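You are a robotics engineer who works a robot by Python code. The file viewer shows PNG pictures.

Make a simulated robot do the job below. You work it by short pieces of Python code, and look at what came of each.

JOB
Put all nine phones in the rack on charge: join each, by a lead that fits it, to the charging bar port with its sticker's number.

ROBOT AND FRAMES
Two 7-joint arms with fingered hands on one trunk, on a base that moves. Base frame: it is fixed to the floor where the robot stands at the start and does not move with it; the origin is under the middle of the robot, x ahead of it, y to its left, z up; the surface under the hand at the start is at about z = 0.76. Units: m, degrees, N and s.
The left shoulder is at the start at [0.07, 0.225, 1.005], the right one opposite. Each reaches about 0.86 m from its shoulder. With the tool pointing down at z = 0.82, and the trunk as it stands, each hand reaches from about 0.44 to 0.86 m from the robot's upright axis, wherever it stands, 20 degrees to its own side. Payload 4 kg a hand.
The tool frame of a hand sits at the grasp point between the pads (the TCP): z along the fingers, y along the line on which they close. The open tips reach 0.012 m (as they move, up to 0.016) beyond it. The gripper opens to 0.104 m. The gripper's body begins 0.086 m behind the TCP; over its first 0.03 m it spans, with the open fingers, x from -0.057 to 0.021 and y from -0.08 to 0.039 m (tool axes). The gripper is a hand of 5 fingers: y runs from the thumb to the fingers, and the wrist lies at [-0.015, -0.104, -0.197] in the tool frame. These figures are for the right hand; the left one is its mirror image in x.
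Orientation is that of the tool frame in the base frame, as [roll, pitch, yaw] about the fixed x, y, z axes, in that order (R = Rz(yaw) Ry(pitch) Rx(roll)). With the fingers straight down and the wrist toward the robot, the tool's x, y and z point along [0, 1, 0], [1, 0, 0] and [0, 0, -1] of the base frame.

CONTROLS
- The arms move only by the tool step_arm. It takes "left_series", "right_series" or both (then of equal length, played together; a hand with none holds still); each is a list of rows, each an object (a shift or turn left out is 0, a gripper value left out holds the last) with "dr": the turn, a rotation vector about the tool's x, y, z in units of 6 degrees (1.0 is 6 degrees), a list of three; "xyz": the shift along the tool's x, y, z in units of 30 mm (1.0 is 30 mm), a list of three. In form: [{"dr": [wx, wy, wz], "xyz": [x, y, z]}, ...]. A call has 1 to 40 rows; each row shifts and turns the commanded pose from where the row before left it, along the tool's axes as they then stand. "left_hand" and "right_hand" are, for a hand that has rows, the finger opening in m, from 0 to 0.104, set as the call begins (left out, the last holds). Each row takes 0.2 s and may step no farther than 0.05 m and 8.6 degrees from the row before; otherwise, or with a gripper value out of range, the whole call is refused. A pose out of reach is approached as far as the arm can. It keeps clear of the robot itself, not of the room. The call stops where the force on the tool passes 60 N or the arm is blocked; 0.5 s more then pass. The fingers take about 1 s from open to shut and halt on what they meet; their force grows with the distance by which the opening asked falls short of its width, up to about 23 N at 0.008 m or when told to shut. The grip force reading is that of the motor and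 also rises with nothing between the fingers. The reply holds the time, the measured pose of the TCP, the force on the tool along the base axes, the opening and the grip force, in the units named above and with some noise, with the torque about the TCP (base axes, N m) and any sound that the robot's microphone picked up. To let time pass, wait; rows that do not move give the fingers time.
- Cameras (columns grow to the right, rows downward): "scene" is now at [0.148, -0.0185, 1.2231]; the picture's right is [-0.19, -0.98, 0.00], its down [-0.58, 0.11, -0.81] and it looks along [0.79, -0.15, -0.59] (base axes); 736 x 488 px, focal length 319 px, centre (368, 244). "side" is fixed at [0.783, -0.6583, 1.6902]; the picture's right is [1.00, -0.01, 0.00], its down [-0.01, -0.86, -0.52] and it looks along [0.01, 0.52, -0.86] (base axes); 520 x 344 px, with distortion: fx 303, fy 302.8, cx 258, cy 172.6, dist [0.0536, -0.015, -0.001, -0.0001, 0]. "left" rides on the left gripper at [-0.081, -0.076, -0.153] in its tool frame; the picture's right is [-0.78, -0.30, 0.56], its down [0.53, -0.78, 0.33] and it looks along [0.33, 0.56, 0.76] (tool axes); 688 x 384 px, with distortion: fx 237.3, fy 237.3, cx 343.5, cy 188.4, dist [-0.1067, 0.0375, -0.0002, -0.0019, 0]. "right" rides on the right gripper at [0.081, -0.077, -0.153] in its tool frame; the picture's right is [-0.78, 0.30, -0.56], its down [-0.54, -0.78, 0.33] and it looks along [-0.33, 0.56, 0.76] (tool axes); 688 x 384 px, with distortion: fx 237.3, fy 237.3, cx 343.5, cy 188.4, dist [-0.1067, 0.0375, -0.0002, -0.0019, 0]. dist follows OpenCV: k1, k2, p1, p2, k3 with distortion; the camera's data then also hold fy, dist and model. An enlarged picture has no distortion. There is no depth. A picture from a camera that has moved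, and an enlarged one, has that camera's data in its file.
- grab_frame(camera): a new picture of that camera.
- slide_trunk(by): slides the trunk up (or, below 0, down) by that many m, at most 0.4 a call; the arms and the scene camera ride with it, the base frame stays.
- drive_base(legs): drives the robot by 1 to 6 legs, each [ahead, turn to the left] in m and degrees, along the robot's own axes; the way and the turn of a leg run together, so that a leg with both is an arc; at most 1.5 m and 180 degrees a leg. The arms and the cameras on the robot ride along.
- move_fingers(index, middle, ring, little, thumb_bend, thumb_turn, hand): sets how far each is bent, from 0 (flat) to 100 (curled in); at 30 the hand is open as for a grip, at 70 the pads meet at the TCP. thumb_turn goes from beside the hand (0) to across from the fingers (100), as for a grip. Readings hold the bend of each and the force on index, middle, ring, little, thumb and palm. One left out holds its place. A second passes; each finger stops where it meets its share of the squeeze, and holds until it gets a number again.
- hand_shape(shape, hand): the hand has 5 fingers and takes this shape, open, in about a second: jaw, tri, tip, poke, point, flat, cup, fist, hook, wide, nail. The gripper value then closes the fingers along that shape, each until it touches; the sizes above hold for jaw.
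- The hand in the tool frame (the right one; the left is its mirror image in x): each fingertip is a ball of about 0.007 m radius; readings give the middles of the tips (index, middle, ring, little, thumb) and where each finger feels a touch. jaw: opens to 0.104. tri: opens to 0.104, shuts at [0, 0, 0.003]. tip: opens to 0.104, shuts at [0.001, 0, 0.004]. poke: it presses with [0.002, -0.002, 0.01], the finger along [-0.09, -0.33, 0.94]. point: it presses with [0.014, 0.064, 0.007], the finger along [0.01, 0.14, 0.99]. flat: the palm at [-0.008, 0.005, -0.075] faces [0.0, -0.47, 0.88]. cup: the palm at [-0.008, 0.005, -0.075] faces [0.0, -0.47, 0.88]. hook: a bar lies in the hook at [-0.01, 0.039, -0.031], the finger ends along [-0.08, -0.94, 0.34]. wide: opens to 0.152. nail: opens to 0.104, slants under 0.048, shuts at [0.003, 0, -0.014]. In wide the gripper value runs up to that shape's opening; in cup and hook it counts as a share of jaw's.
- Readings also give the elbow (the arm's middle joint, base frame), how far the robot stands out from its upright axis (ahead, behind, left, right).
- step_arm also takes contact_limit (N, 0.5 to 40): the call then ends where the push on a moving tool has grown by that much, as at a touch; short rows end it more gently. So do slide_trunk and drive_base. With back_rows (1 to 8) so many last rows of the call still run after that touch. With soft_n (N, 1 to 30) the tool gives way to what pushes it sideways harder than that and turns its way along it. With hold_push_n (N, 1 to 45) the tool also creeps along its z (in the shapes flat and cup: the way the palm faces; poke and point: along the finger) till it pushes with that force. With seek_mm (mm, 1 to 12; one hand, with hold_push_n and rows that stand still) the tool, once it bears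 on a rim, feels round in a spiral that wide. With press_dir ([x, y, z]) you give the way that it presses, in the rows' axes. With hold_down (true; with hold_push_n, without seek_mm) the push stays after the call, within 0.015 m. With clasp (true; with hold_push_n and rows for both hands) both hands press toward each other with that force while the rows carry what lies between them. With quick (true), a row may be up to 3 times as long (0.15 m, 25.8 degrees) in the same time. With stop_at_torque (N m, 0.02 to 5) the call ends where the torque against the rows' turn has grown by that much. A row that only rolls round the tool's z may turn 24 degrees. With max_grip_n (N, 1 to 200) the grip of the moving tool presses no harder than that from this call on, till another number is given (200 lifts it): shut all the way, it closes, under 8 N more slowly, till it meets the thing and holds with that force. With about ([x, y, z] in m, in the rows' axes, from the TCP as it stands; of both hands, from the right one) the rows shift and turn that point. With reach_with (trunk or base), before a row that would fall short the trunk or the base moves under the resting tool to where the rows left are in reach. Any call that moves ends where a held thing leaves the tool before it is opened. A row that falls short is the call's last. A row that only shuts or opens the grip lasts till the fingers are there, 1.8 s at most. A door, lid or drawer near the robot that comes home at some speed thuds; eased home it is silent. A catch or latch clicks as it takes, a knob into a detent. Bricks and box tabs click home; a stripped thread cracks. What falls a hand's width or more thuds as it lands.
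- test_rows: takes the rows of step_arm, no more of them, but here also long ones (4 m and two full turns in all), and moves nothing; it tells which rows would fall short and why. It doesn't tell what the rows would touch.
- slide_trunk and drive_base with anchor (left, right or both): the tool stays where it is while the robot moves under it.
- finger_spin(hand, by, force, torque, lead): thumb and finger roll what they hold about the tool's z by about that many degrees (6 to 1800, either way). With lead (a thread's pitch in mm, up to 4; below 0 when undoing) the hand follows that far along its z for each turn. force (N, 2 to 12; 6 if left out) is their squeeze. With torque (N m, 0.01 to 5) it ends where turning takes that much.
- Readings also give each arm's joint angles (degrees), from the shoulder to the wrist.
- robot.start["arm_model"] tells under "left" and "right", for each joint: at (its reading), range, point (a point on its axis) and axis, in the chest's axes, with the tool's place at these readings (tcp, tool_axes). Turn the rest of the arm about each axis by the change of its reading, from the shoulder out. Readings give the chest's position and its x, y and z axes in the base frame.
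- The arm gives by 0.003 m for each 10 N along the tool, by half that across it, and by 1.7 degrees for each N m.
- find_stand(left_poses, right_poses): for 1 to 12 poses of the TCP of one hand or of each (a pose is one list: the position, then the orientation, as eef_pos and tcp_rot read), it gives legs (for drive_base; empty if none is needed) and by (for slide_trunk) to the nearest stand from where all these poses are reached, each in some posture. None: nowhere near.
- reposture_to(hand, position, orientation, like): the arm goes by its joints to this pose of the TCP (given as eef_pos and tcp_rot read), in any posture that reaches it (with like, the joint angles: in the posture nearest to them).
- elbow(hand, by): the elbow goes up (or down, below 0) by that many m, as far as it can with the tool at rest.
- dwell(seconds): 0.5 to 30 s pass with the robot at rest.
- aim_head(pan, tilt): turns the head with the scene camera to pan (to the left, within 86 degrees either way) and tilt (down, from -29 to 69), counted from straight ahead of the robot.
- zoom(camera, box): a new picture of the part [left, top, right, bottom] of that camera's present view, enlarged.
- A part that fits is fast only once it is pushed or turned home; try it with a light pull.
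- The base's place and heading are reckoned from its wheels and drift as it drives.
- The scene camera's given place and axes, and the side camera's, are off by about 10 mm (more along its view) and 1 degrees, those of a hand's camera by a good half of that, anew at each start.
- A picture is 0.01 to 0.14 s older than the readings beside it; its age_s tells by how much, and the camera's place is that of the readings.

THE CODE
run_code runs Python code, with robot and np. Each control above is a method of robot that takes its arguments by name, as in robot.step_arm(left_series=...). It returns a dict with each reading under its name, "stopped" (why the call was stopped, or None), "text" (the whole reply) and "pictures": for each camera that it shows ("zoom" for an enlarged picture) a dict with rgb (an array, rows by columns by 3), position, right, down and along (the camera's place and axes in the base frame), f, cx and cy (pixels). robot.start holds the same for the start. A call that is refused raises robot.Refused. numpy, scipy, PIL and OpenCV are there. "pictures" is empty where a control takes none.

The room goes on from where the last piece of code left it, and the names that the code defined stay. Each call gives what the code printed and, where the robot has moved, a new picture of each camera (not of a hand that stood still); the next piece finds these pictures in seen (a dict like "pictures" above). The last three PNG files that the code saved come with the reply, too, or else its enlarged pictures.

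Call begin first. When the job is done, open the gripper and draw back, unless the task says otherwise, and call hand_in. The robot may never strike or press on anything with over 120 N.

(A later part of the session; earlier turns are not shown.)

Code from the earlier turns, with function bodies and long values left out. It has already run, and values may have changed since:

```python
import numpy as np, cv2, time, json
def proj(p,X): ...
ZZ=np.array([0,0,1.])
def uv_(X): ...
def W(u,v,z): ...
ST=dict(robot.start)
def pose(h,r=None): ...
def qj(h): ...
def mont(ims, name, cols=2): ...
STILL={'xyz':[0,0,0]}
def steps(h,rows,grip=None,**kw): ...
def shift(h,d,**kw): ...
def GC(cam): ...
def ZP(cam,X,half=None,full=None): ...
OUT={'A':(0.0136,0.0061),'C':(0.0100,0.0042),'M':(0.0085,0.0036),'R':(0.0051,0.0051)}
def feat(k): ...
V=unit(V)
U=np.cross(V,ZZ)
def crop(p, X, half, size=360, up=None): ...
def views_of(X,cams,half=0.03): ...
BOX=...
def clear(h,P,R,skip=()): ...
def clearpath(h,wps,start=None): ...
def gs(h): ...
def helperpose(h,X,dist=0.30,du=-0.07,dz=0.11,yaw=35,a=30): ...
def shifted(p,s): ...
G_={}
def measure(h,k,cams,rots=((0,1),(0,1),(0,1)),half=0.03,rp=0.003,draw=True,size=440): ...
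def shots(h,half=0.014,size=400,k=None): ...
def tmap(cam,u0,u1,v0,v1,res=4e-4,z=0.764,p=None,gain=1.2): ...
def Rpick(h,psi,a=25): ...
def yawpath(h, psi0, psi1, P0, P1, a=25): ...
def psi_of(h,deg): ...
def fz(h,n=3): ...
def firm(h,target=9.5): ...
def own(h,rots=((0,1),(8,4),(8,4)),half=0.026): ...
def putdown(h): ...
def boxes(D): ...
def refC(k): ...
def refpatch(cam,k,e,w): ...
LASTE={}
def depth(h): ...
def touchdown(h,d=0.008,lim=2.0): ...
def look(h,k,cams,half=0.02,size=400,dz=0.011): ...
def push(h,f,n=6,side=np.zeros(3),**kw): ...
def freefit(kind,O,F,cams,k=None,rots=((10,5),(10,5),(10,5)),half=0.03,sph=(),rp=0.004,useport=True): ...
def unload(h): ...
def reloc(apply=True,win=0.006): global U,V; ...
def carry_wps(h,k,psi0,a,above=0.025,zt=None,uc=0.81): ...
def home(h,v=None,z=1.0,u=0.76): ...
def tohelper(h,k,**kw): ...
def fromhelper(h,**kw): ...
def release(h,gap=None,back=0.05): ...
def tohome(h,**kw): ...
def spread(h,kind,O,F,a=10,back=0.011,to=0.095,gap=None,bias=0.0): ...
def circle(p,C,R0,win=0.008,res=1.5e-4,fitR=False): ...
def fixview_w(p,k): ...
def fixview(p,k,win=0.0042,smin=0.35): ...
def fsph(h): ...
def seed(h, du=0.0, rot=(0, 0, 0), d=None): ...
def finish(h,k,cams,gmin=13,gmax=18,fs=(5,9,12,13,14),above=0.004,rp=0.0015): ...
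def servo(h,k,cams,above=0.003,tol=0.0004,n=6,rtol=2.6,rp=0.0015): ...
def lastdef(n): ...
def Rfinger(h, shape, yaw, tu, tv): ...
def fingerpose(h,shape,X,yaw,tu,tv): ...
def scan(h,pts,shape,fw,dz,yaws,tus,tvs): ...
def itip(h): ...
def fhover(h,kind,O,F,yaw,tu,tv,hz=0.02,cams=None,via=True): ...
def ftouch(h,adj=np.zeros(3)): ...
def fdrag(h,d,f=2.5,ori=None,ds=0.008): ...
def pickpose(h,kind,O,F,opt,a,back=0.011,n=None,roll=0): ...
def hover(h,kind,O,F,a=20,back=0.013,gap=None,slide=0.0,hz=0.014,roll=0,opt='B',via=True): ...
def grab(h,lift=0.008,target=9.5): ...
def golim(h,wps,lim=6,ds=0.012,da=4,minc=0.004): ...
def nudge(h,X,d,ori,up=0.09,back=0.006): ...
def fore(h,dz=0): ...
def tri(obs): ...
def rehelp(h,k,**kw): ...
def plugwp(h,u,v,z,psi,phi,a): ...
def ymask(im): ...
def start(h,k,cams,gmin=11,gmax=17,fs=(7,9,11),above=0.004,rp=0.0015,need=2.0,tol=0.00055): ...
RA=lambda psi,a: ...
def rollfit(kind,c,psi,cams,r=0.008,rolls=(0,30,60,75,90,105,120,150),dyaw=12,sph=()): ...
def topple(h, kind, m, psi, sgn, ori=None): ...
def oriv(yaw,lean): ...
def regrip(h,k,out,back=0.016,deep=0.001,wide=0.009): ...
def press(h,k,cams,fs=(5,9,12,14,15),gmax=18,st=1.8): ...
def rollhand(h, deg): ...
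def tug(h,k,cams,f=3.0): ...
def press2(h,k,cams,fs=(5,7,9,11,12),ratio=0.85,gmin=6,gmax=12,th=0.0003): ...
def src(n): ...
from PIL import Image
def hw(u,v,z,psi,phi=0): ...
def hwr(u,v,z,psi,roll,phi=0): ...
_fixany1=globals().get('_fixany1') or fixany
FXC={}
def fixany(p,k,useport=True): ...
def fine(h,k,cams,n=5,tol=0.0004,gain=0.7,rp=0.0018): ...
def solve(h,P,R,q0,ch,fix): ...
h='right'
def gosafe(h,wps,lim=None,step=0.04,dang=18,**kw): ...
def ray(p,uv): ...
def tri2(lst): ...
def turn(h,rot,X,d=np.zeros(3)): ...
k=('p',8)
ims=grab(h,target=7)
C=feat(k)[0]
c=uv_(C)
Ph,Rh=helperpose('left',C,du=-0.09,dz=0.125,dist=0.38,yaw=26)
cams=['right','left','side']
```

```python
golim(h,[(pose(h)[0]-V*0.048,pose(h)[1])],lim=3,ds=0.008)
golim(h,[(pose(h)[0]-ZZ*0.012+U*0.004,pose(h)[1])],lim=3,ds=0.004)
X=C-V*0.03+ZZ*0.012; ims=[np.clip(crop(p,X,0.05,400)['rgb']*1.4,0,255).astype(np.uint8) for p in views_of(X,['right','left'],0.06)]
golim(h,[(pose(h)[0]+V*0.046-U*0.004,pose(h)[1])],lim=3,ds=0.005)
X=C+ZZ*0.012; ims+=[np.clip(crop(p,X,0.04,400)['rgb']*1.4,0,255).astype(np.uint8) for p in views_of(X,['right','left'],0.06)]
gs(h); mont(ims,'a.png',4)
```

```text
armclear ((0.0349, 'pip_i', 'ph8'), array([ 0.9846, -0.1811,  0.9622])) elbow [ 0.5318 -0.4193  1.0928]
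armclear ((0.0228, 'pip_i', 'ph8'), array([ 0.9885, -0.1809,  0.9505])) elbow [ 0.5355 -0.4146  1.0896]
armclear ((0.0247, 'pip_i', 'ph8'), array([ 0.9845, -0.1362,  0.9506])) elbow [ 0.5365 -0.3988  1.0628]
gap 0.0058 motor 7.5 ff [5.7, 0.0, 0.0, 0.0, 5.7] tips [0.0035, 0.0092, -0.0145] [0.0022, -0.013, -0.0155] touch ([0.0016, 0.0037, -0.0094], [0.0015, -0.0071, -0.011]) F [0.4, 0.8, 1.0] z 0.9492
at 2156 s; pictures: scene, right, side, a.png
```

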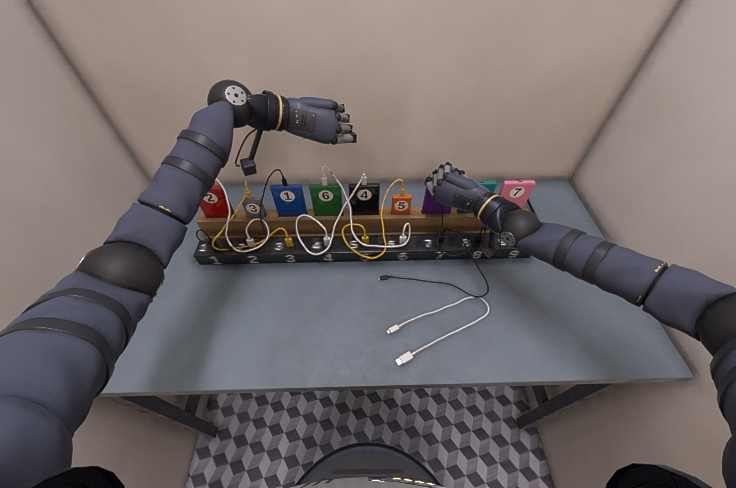

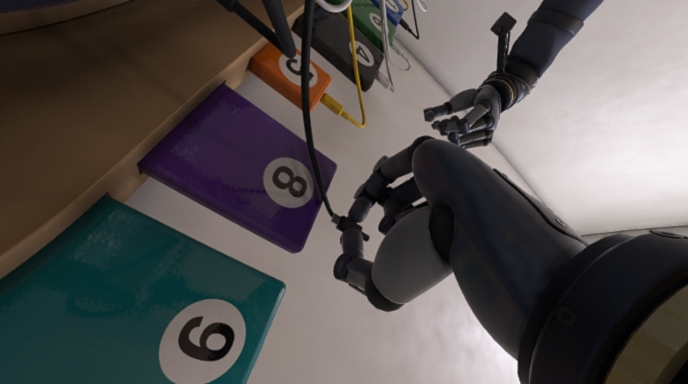

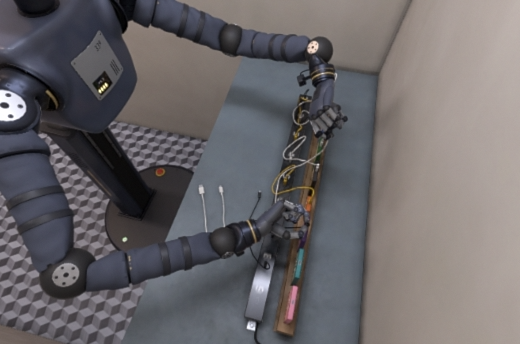

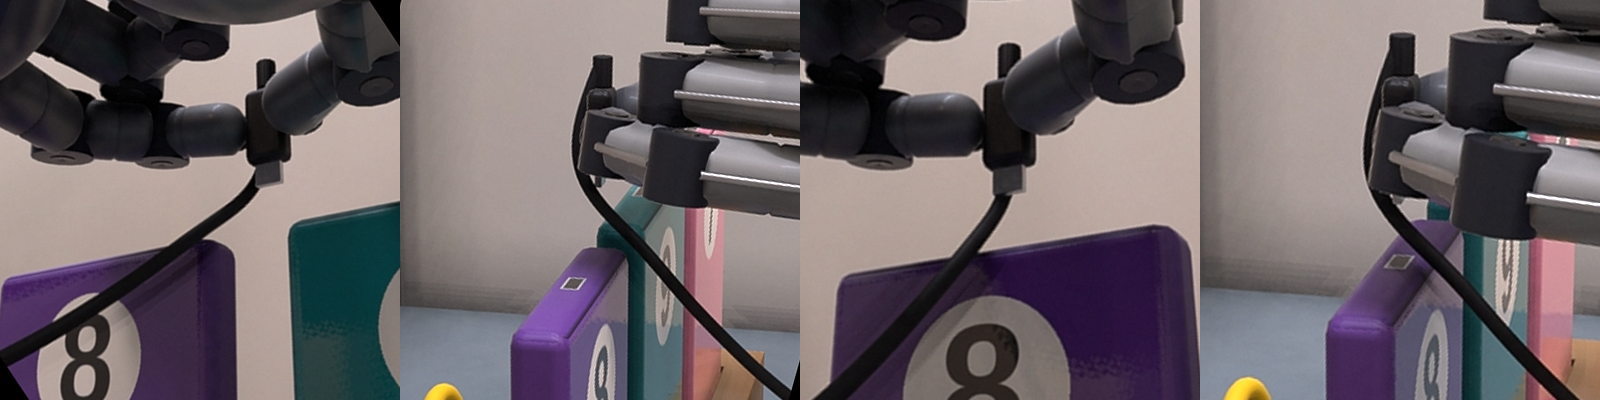

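```python
P,R=pose(h); P_port=P.copy()
wps=[(P+U*0.03+ZZ*0.004,R),(P+U*0.032-V*0.075+ZZ*0.004,R)]
print(clearpath(h,wps), clear(h,P+U*0.032-V*0.075-ZZ*0.004,R), clear(h,P+U*0.032-ZZ*0.006,R), BOX['ph9'],BOX['ph8'])
golim(h,wps,lim=3,ds=0.008)
X=C-V*0.045+ZZ*0.0; ims=[np.clip(crop(p,X,0.055,400)['rgb']*1.4,0,255).astype(np.uint8) for p in views_of(X,['right','left','side'],0.07)]
gs(h); mont(ims,'a.png',4)
```

```text
(0.0133, 'thenar', 'ph9') (0.0068, 'thenar', 'ph9') (0.0055, 'thenar', 'ph8') ((np.float64(0.9694434376588935), np.float64(-0.26508276737755054), 0.7), (np.float64(0.9834434376588935), np.float64(-0.19108276737755056), np.float64(0.9163000703492081))) ((np.float64(0.969500992611737), np.float64(-0.17272455479708038), 0.7), (np.float64(0.983500992611737), np.float64(-0.09872455479708037), np.float64(0.916355278824798)))
armclear ((0.015, 'thenar', 'ph9'), array([ 1.0156, -0.2099,  0.9543])) elbow [ 0.555  -0.4066  1.1046]
gap 0.0058 motor 7.0 ff [5.8, 0.0, 0.1, 0.0, 5.7] tips [0.0035, 0.0092, -0.0145] [0.0033, -0.0133, -0.0145] touch ([0.0009, 0.0037, -0.0092], [0.0023, -0.0063, -0.0102]) F [0.1, 0.6, 0.2] z 0.954
at 2161 s; pictures: scene, right, side, a.png
```

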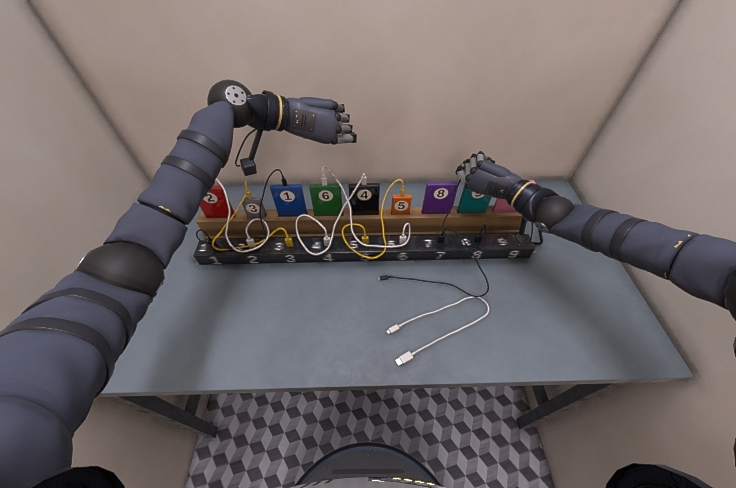

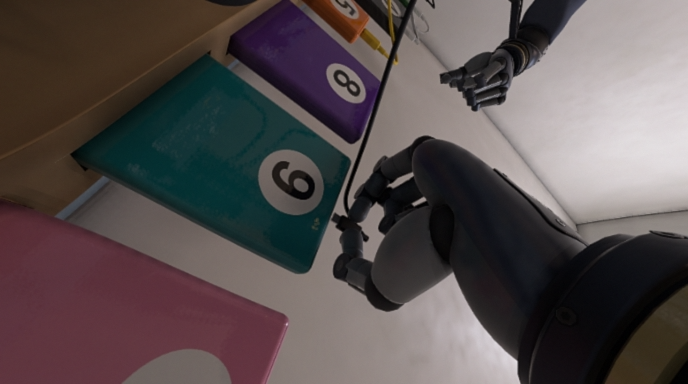

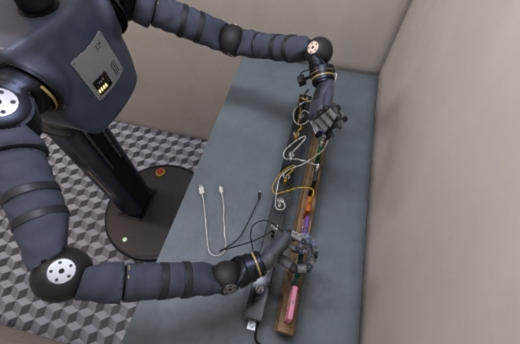

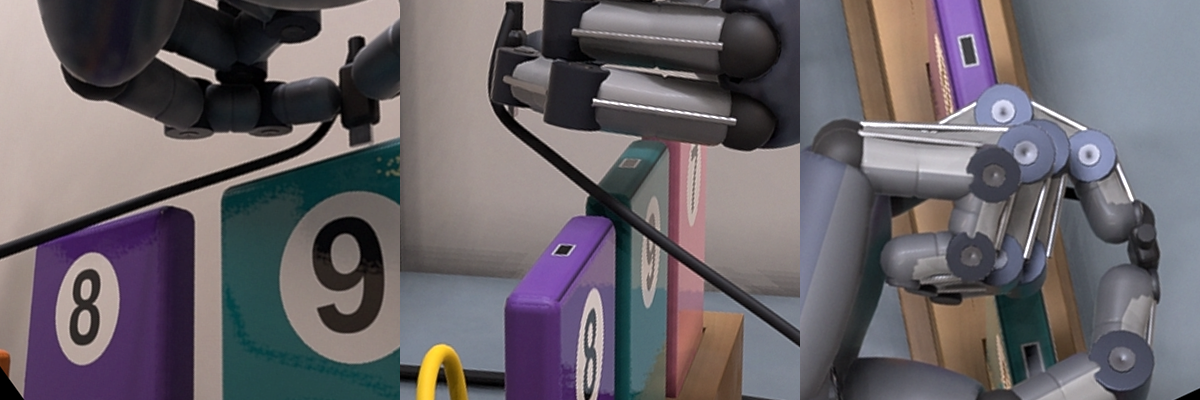

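```python
P,R=pose(h)
golim(h,[(P_port+U*0.022+ZZ*0.004+V*0.001,R)],lim=3,ds=0.006)
X=C+ZZ*0.012+U*0.008; ims=[np.clip(crop(p,X,0.035,400)['rgb']*1.4,0,255).astype(np.uint8) for p in views_of(X,['right','left','side'],0.05)]
gs(h); mont(ims,'a.png',4)
```

```text
armclear ((0.0192, 'thenar', 'ph8'), array([ 1.0069, -0.1346,  0.9525])) elbow [ 0.5604 -0.3882  1.0741]
gap 0.0058 motor 6.5 ff [5.8, 0.0, 0.0, 0.1, 5.7] tips [0.0035, 0.0092, -0.0145] [0.0033, -0.0133, -0.0145] touch ([0.0013, 0.0033, -0.0092], [0.0012, -0.0065, -0.0098]) F [-1.0, -0.3, 0.1] z 0.953
at 2165 s; pictures: scene, right, side, a.png
```

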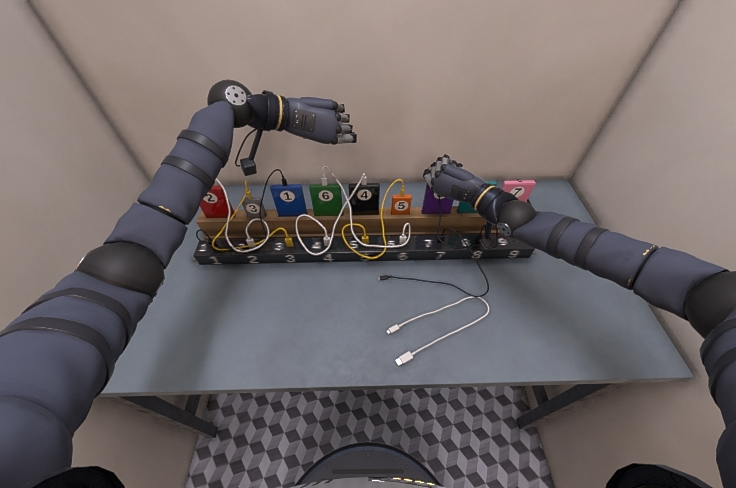

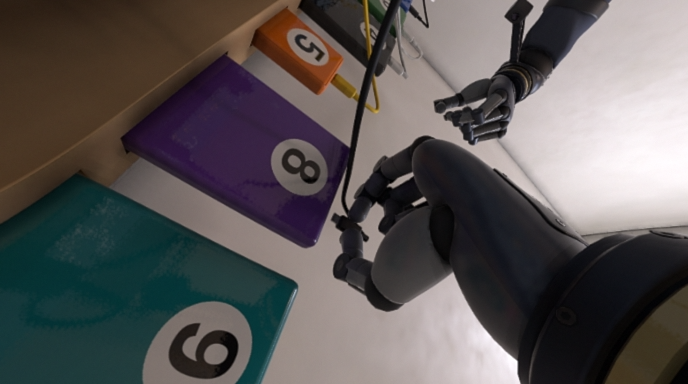

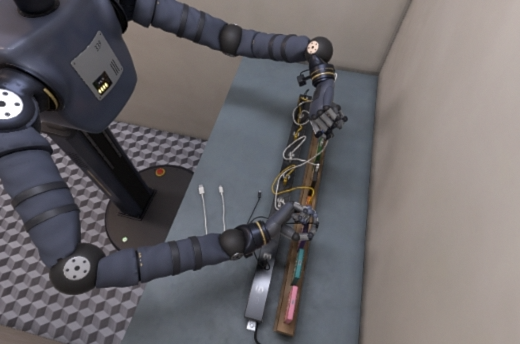

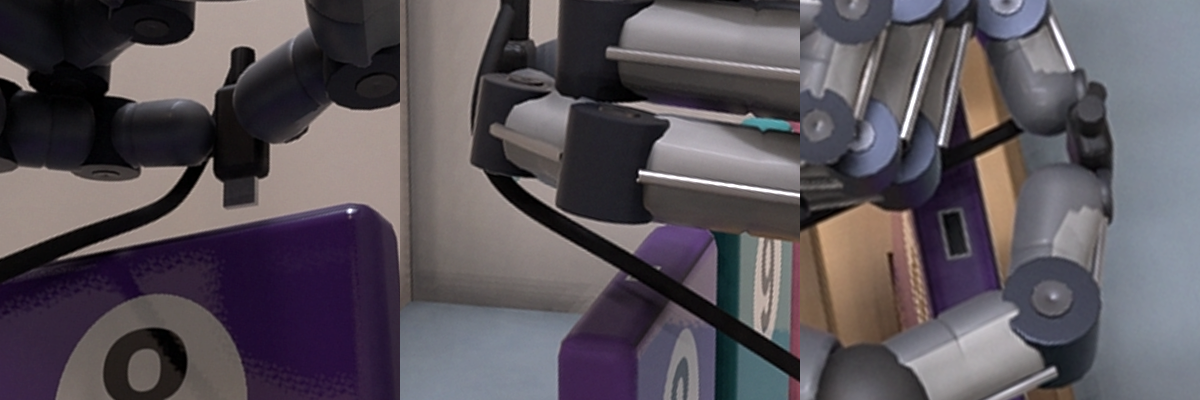

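```python
P,R=pose(h)
golim(h,[(P_port+U*0.012-ZZ*0.002,R),(P_port-ZZ*0.003+V*0.0005,R)],lim=3,ds=0.004)
cams=['right','left']
measure(h,k,cams,rots=((4,4),(4,4),(4,4)),rp=0.003,draw=False)
mont(shots(h,k=k,size=350,half=0.02),'a.png',4)
```

```text
armclear ((0.023, 'pip_i', 'ph8'), array([ 0.9826, -0.135 ,  0.9471])) elbow [ 0.5427 -0.3988  1.0655]
tip-port mm [-0.86 -1.71  8.05] rot uvz [ 2.4 -1.5  1.7] [(115, 0.9), (25, 0.24)] [('stk', 1.0, [-0.0, 0.5, -1.4]), (0.45, [-3.6, -1.0, 0.8])] S [[0.0, -0.0], [-0.0, 0.0]] pinch [-12.5  -3.1   4.4]
at 2167 s; pictures: scene, right, side, a.png
```

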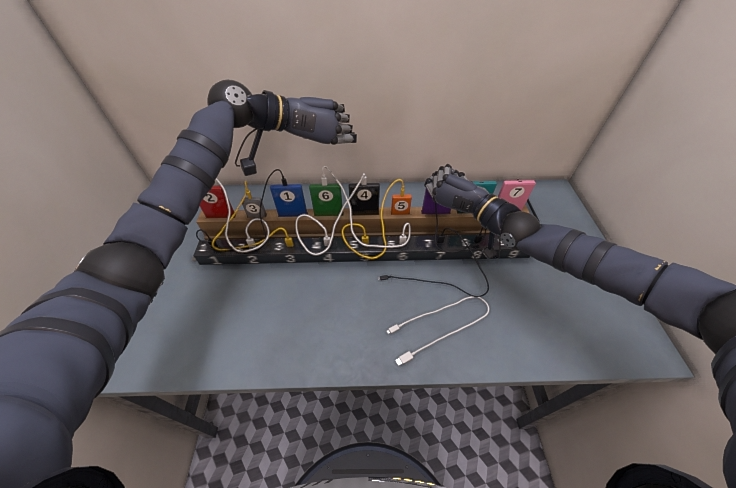

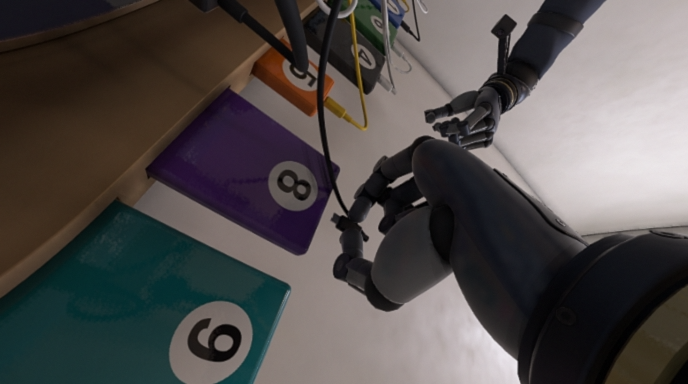

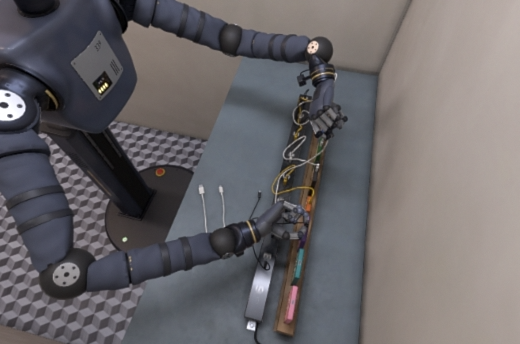

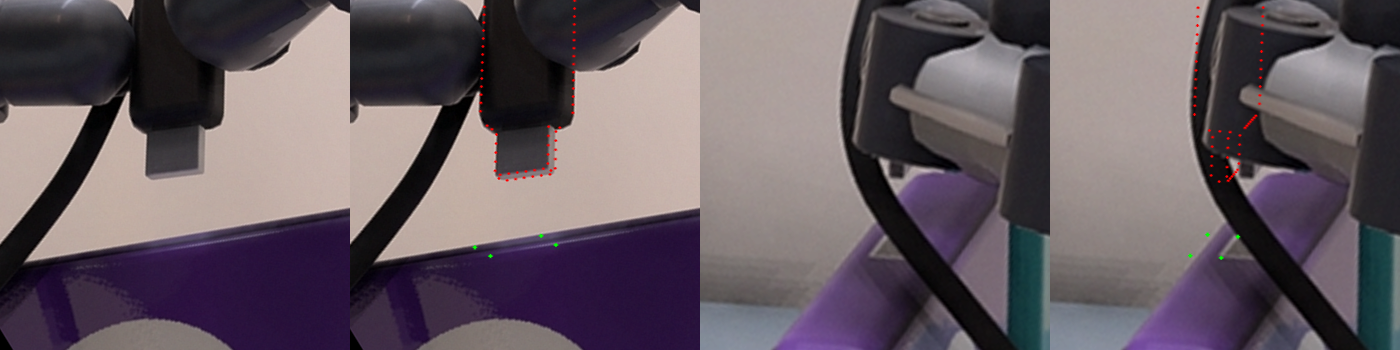

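```python
code='''
def fixany(p,k,useport=True):
    q=_fixany1(p,k,useport); key=(k,p['cam']); fx=q.get('fx')
    good=isinstance(fx,tuple) and (fx[0] in('stk','ref') or (isinstance(fx[0],float) and fx[0]>=0.55))
    if good and isinstance(fx[0],float): FXC[key]=(np.array(p['position']),q['position']-p['position'])
    elif not good and key in FXC and np.linalg.norm(FXC[key][0]-p['position'])<0.0012:
        q=shifted(p,FXC[key][1]); q['sig']=0.00016; q['fx']='cached'
    return q
'''
open('lib47.py','w').write(code); exec(code,globals())
print(LASTE[(k,'left')], GC('left')['position'])
FXC[(k,'left')]=LASTE[(k,'left')]
measure(h,k,cams,rots=((0,4),(0,4),(0,4)),rp=0.0015,draw=False)
mont(shots(h,k=k,size=450,half=0.012),'a.png',4)
```

```text
(array([0.9237, 0.0298, 1.0373]), array([-0.0001, -0.0003,  0.001 ])) [0.9237 0.0298 1.0374]
tip-port mm [ 0.03 -1.22  8.45] rot uvz [1.3 0.2 2.9] [(109, 0.98), (28, 0.79)] [('stk', 1.0, [-0.1, 0.5, -1.3]), 'cached'] S [[-0.0, -0.0], [-0.0, -0.0]] pinch [-12.   -2.4   5.8]
at 2167 s; pictures: a.png
```

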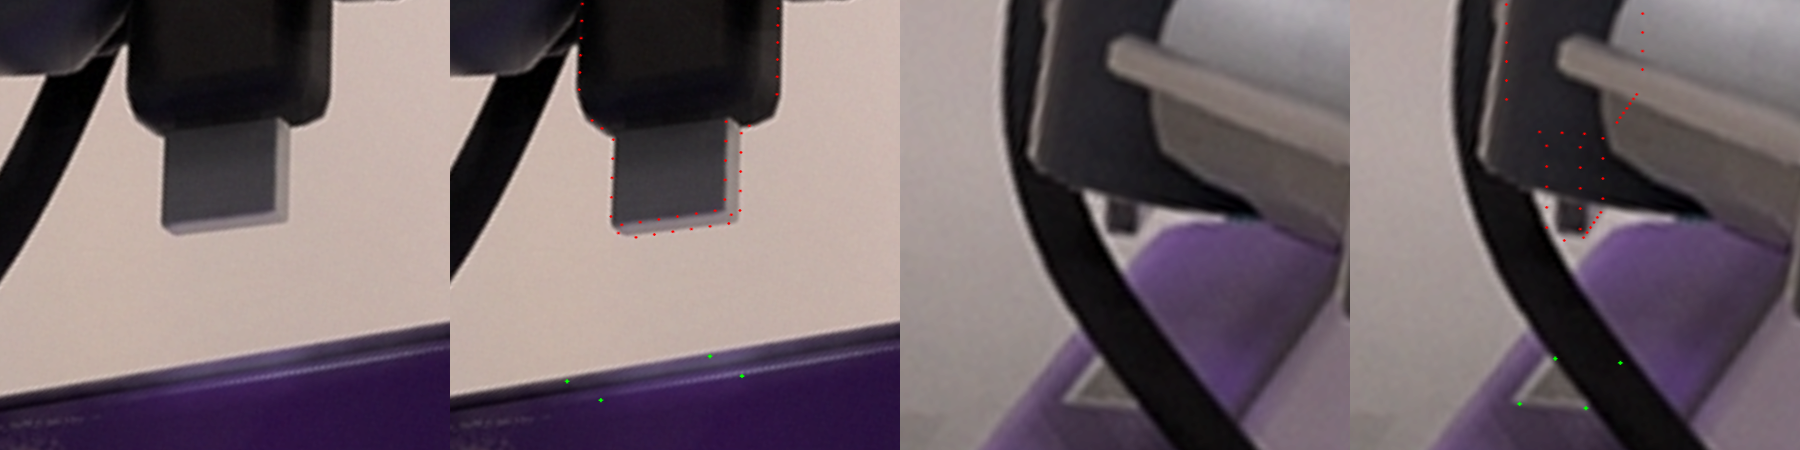

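```python
shift(h,W(0.0006,0.0014,-0.0045),ds=0.002); steps(h,[STILL]*2)
measure(h,k,cams,rots=((0,4),(0,4),(0,4)),rp=0.0012,draw=False)
mont(shots(h,k=k,size=450,half=0.010),'a.png',4)
```

```text
tip-port mm [-0.55 -0.52  2.93] rot uvz [ 2.4 -1.4  1.9] [(107, 0.96), (28, 0.61)] [('stk', 1.0, [-0.4, 1.1, -1.2]), 'cached'] S [[0.0, 0.0], [0.0, -0.0]] pinch [-12.4  -2.7   6.1]
at 2169 s; pictures: scene, right, side, a.png
```

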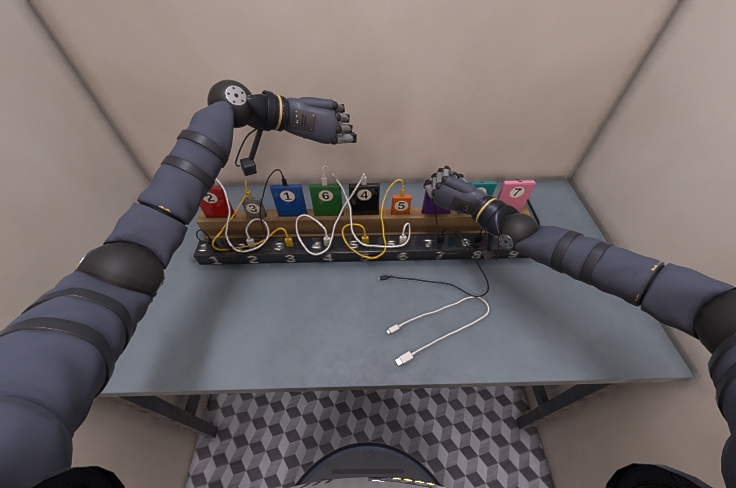

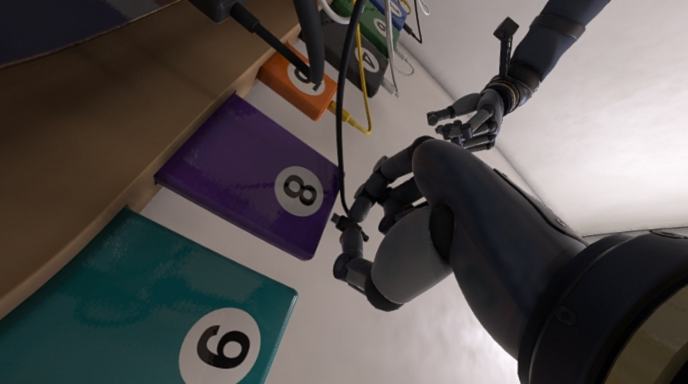

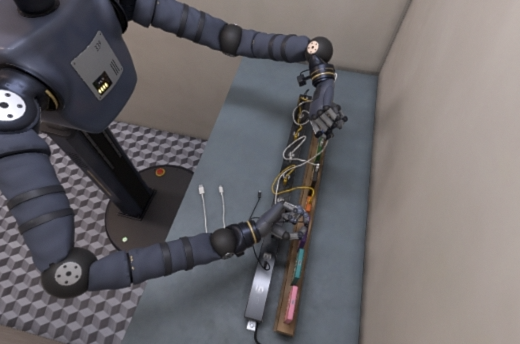

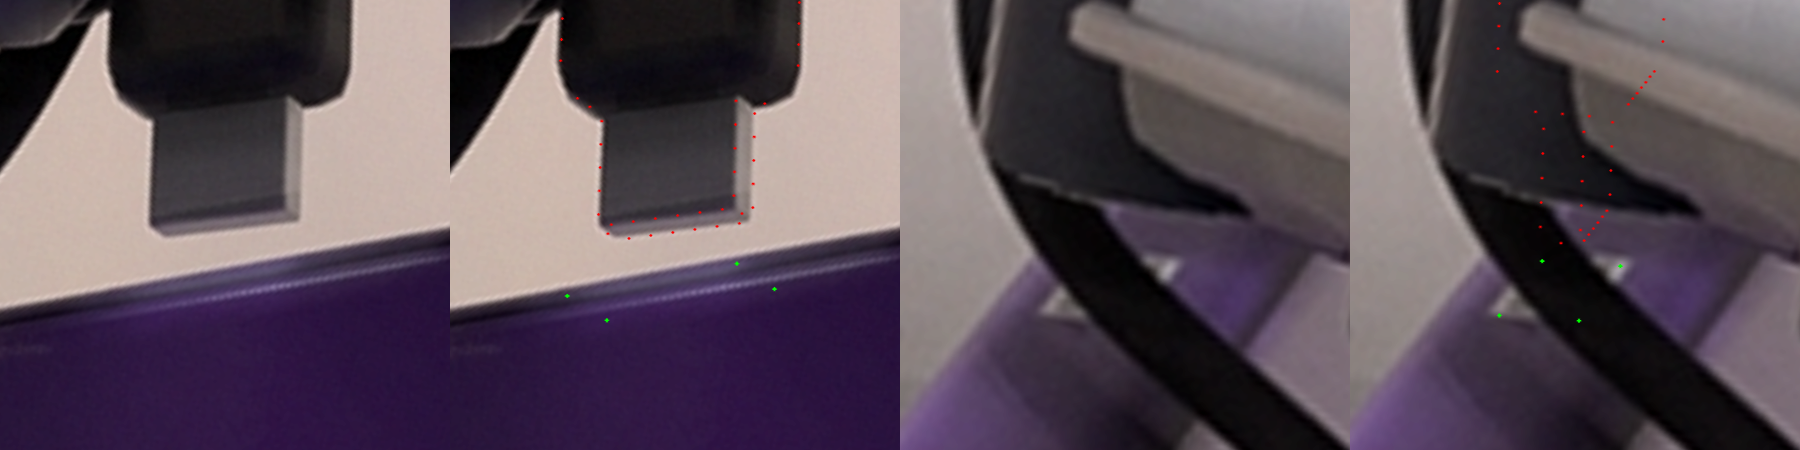

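```python
g=G_[h]; g['snap']=False; g['z0']=pose(h)[0][2]-0.0032
shift(h,W(0.0002,0.0003,0)); steps(h,[STILL]*2)
touchdown(h,0.007,2.0); ims=look(h,k,cams,size=400,half=0.014,dz=0.006); print(fz(h,2))
mont(ims,'a.png',4)
```

```text
touchdown True hand depth 1.0 heard None
[-0.607   0.4453 -0.09  ]
at 2173 s; pictures: scene, right, side, a.png
```

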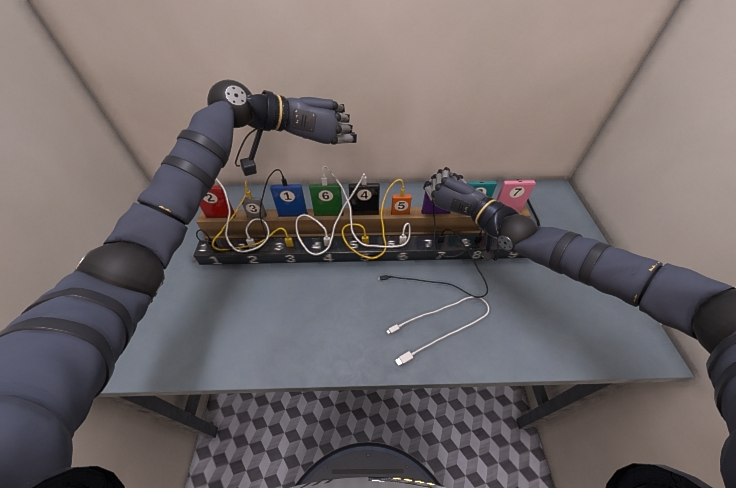

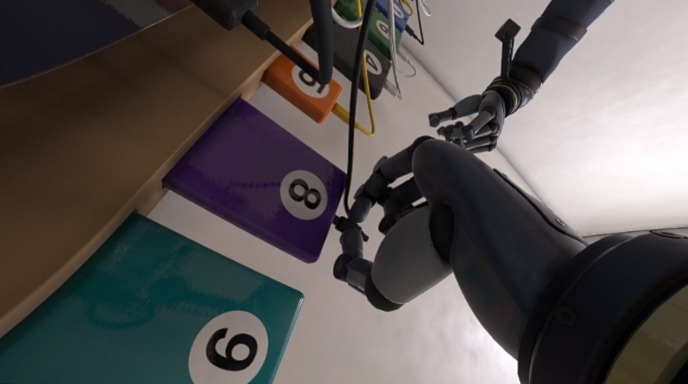

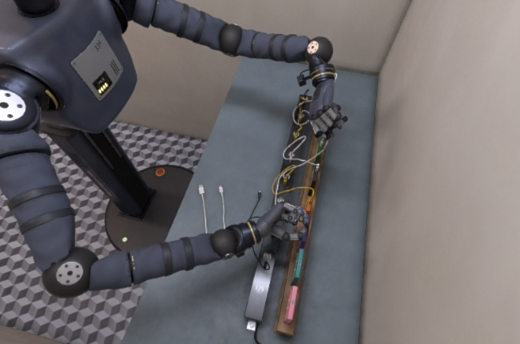

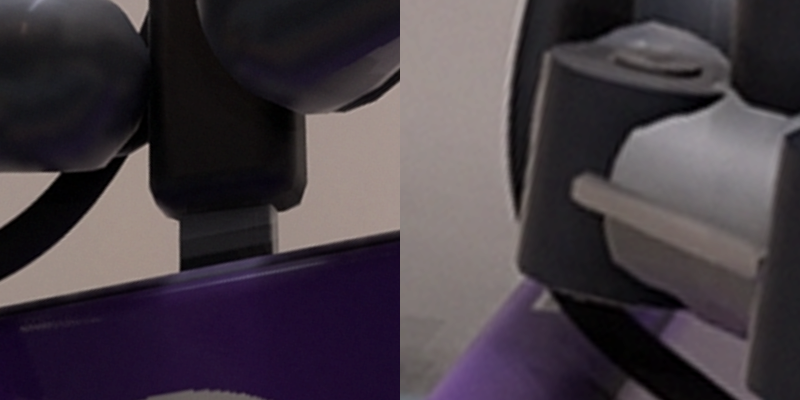

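```python
ims=[]
def gauge(h,k,size=400,half=0.014):
    C=feat(k)[0]; X=C+ZZ*0.006; p=fixany(ZP(h,X,half*1.5),k,useport=False); q=crop(p,X,half,size); im=np.clip(q['rgb']*1.8,0,255).astype(np.uint8).copy()
    for mm in range(0,10,1):
        x,y=proj(q,C+ZZ*mm/1000); cv2.line(im,(int(x)-(8 if mm%2==0 else 3),int(y)),(int(x)+(8 if mm%2==0 else 3),int(y)),(0,255,0),1)
        if mm%2==0: cv2.putText(im,str(mm),(int(x)+10,int(y)+4),0,0.35,(255,255,0),1)
    return im
ims.append(gauge(h,k))
push(h,3,n=6,grip=0.0,max_grip_n=8.0); ims.append(gauge(h,k))
if depth(h)>1.5: push(h,4.5,n=7,grip=0.0,max_grip_n=9.0); ims.append(gauge(h,k))
gs(h); ims+=look(h,k,['left'],size=400)
mont(ims,'a.png',4)
```

```text
push 3 hand depth 2.1 F [-0.5  0.3  2.2] gap 0.005 grip 8.2 heard None
push 4.5 hand depth 2.4 F [-0.8  0.6  4.2] gap 0.0042 grip 8.8 heard None
gap 0.0042 motor 8.8 ff [7.7, 0.1, 0.0, 0.0, 8.3] tips [0.0037, 0.0079, -0.0133] [0.0021, -0.013, -0.0147] touch ([0.0009, 0.0024, -0.0091], [-0.0001, -0.0086, -0.0085]) F [-0.7, 0.2, 3.6] z 0.9357
at 2176 s; pictures: scene, side, a.png
```

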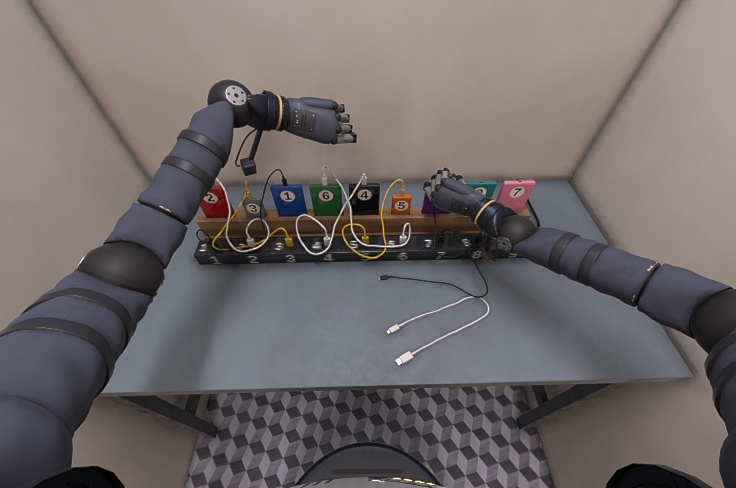

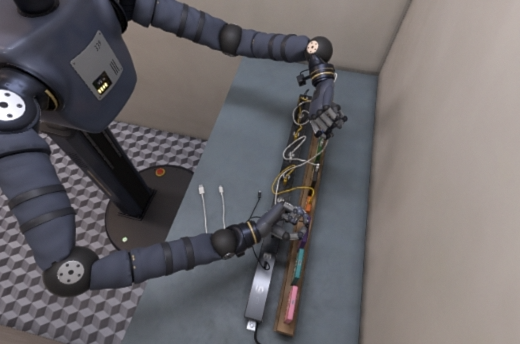

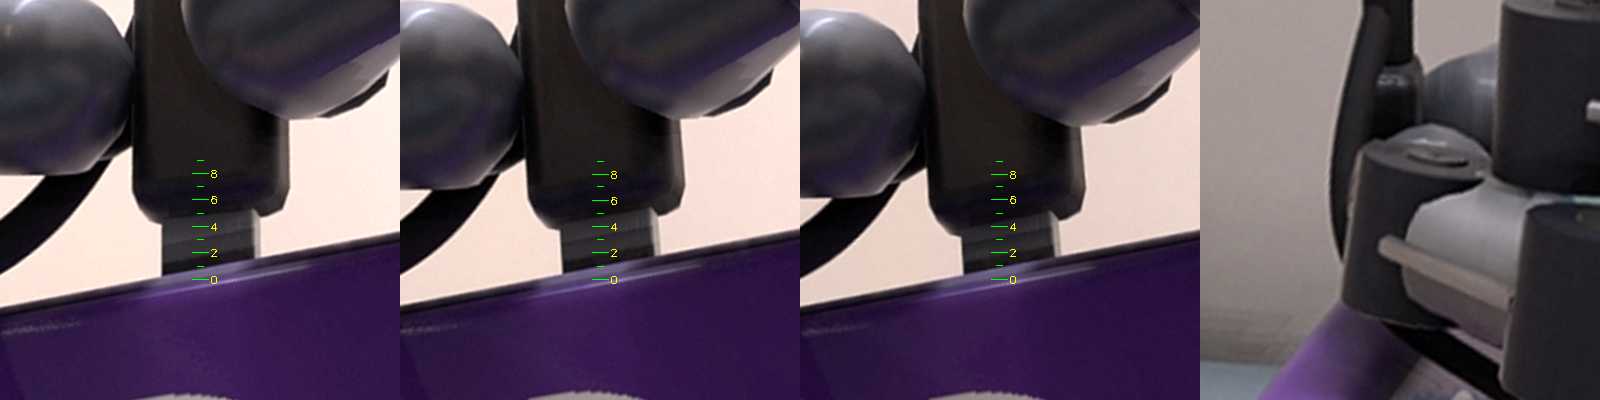

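```python
ims=[]
push(h,5.5,n=7,side=W(-0.0004,-0.0002,0),grip=0.0,max_grip_n=10.0); ims.append(gauge(h,k)); gs(h)
push(h,6.5,n=7,grip=0.0,max_grip_n=10.0); ims.append(gauge(h,k)); gs(h)
ims+=look(h,k,cams,size=400)
mont(ims,'a.png',4)
```

```text
push 5.5 hand depth 2.7 F [-0.5  1.   4.8] gap 0.0033 grip 9.8 heard None
gap 0.0033 motor 9.8 ff [9.4, 0.0, 0.1, 0.1, 8.6] tips [0.0037, 0.0079, -0.0133] [0.0024, -0.0116, -0.0134] touch ([0.0013, 0.0029, -0.0083], [-0.0008, -0.0074, -0.0066]) F [-0.2, 1.2, 4.8] z 0.9354
push 6.5 hand depth 3.6 F [-0.8  1.5  5.5] gap 0.0033 grip 9.8 heard None
gap 0.0033 motor 9.8 ff [9.1, 0.0, 0.0, 0.0, 8.7] tips [0.0037, 0.0079, -0.0133] [0.0024, -0.0116, -0.0134] touch ([0.0013, 0.0025, -0.0072], [-0.001, -0.0071, -0.0069]) F [-0.4, 2.2, 4.6] z 0.9345
at 2179 s; pictures: scene, side, a.png
```

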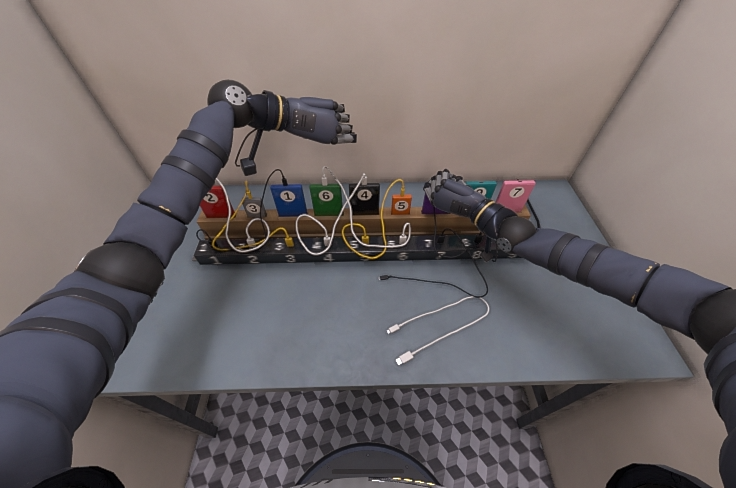

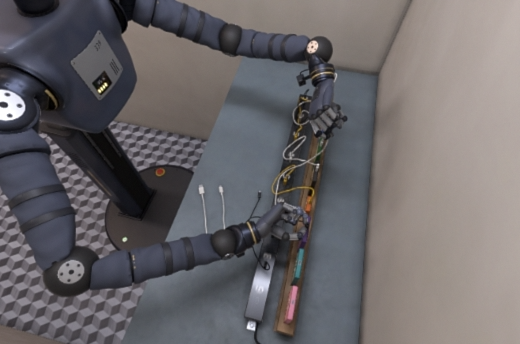

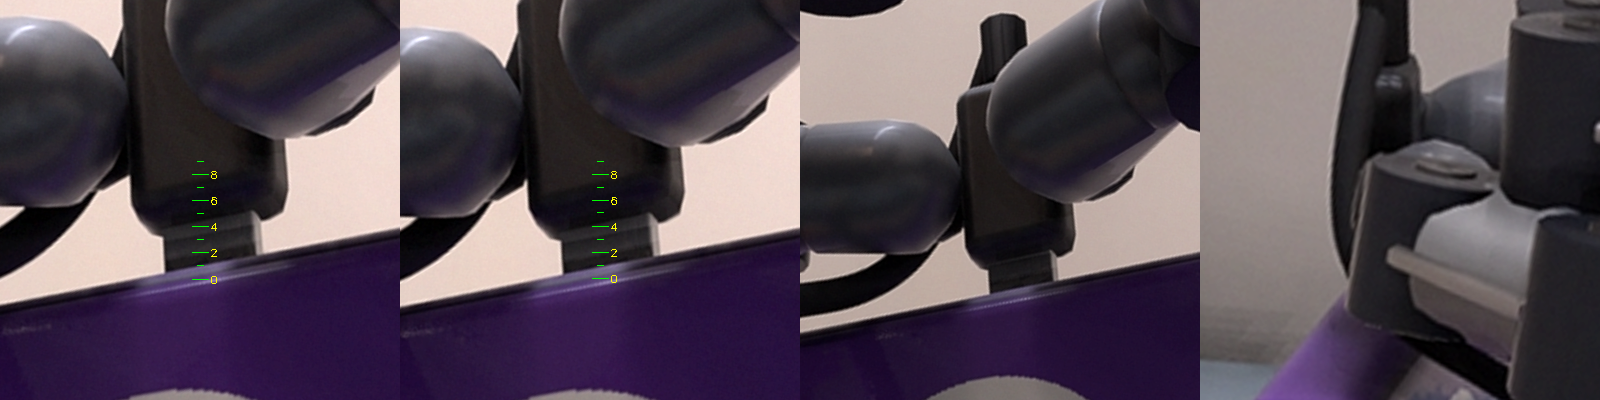

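```python
shift(h,ZZ*0.0008)
turn(h,(5.5,-1.0,0),C); print(fz(h,2)); ims=[gauge(h,k)]+look(h,k,[h],size=400)
push(h,5,n=7,grip=0.0,max_grip_n=9.0); ims.append(gauge(h,k)); gs(h)
ims+=look(h,k,[h],size=400)
mont(ims,'a.png',4)
```

```text
[-0.9327  0.8789  4.79  ]
push 5 hand depth 4.5 F [-0.9  0.8  4.9] gap 0.0033 grip 9.1 heard None
gap 0.0033 motor 9.1 ff [9.6, 0.0, 0.0, 0.1, 8.5] tips [0.0037, 0.0079, -0.0133] [0.002, -0.012, -0.0151] touch ([0.001, 0.0031, -0.0079], [0.0002, -0.0072, -0.0067]) F [-1.1, 1.7, 4.2] z 0.9336
at 2184 s; pictures: scene, right, side, a.png
```

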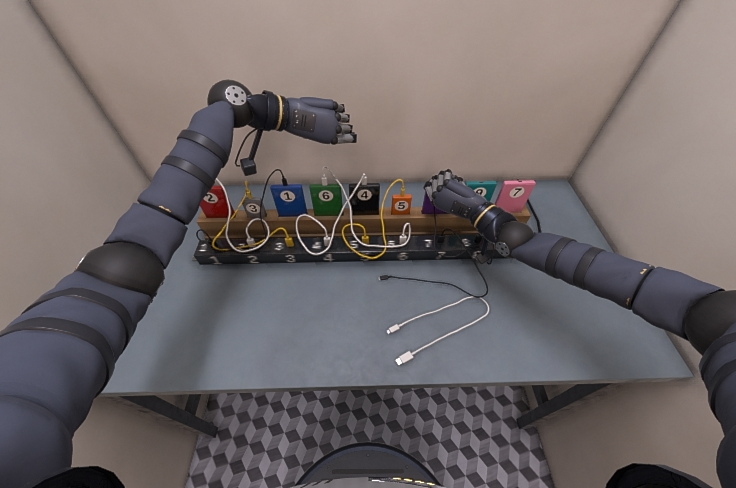

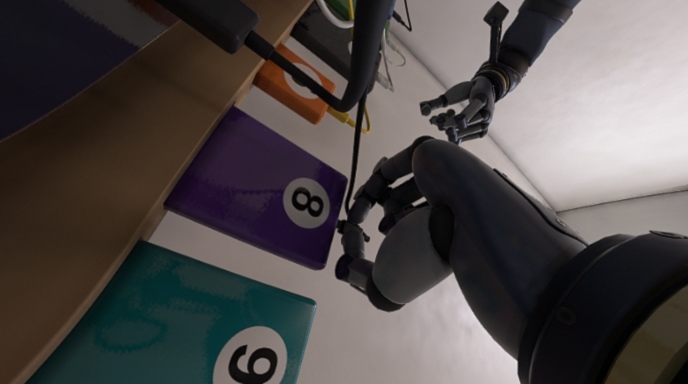

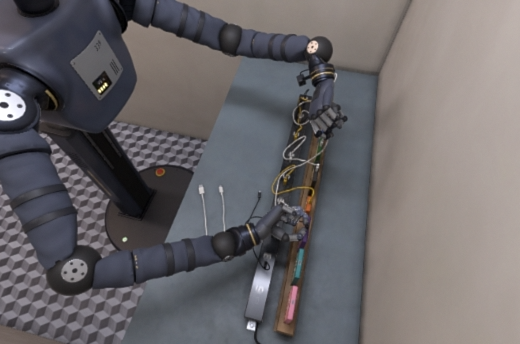

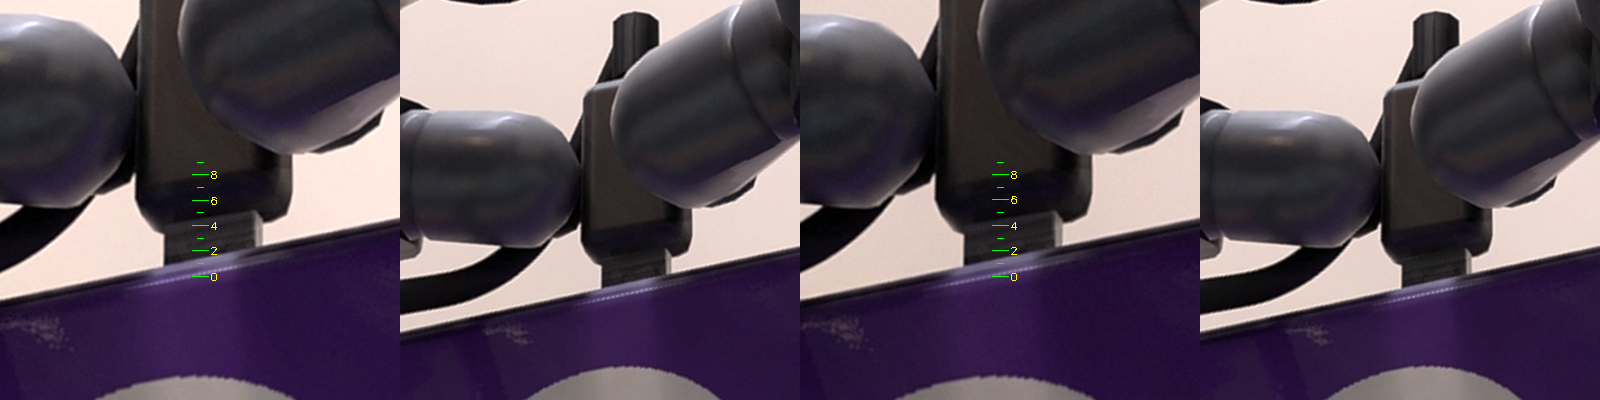

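```python
print(OUT)
shift(h,ZZ*0.003); steps(h,[STILL]); print(fz(h,2)); ims=[gauge(h,k)]
shift(h,ZZ*0.0015); steps(h,[STILL]); print(fz(h,2)); ims.append(gauge(h,k))
measure(h,k,cams,rots=((8,4),(4,4),(4,4)),rp=0.003,draw=False)
ims+=shots(h,k=k,size=400,half=0.014)[1::2]
mont(ims,'a.png',4)
```

```text
{'A': (0.0136, 0.0061), 'C': (0.01, 0.0042), 'M': (0.0085, 0.0036), 'R': (0.0051, 0.0051)}
[-0.288   1.1856  1.52  ]
[-0.7643  0.1686 -0.59  ]
tip-port mm [ 0.2  -0.23 -0.91] rot uvz [4.8 6.4 3.4] [(99, 0.65), (40, 0.4)] [('stk', 0.99, [-1.0, 2.2, -0.3]), 'none'] S [[-0.0, -0.0], [-0.4, -0.6]] pinch [-8.6 -3.4  8.8]
at 2186 s; pictures: scene, side, a.png
```

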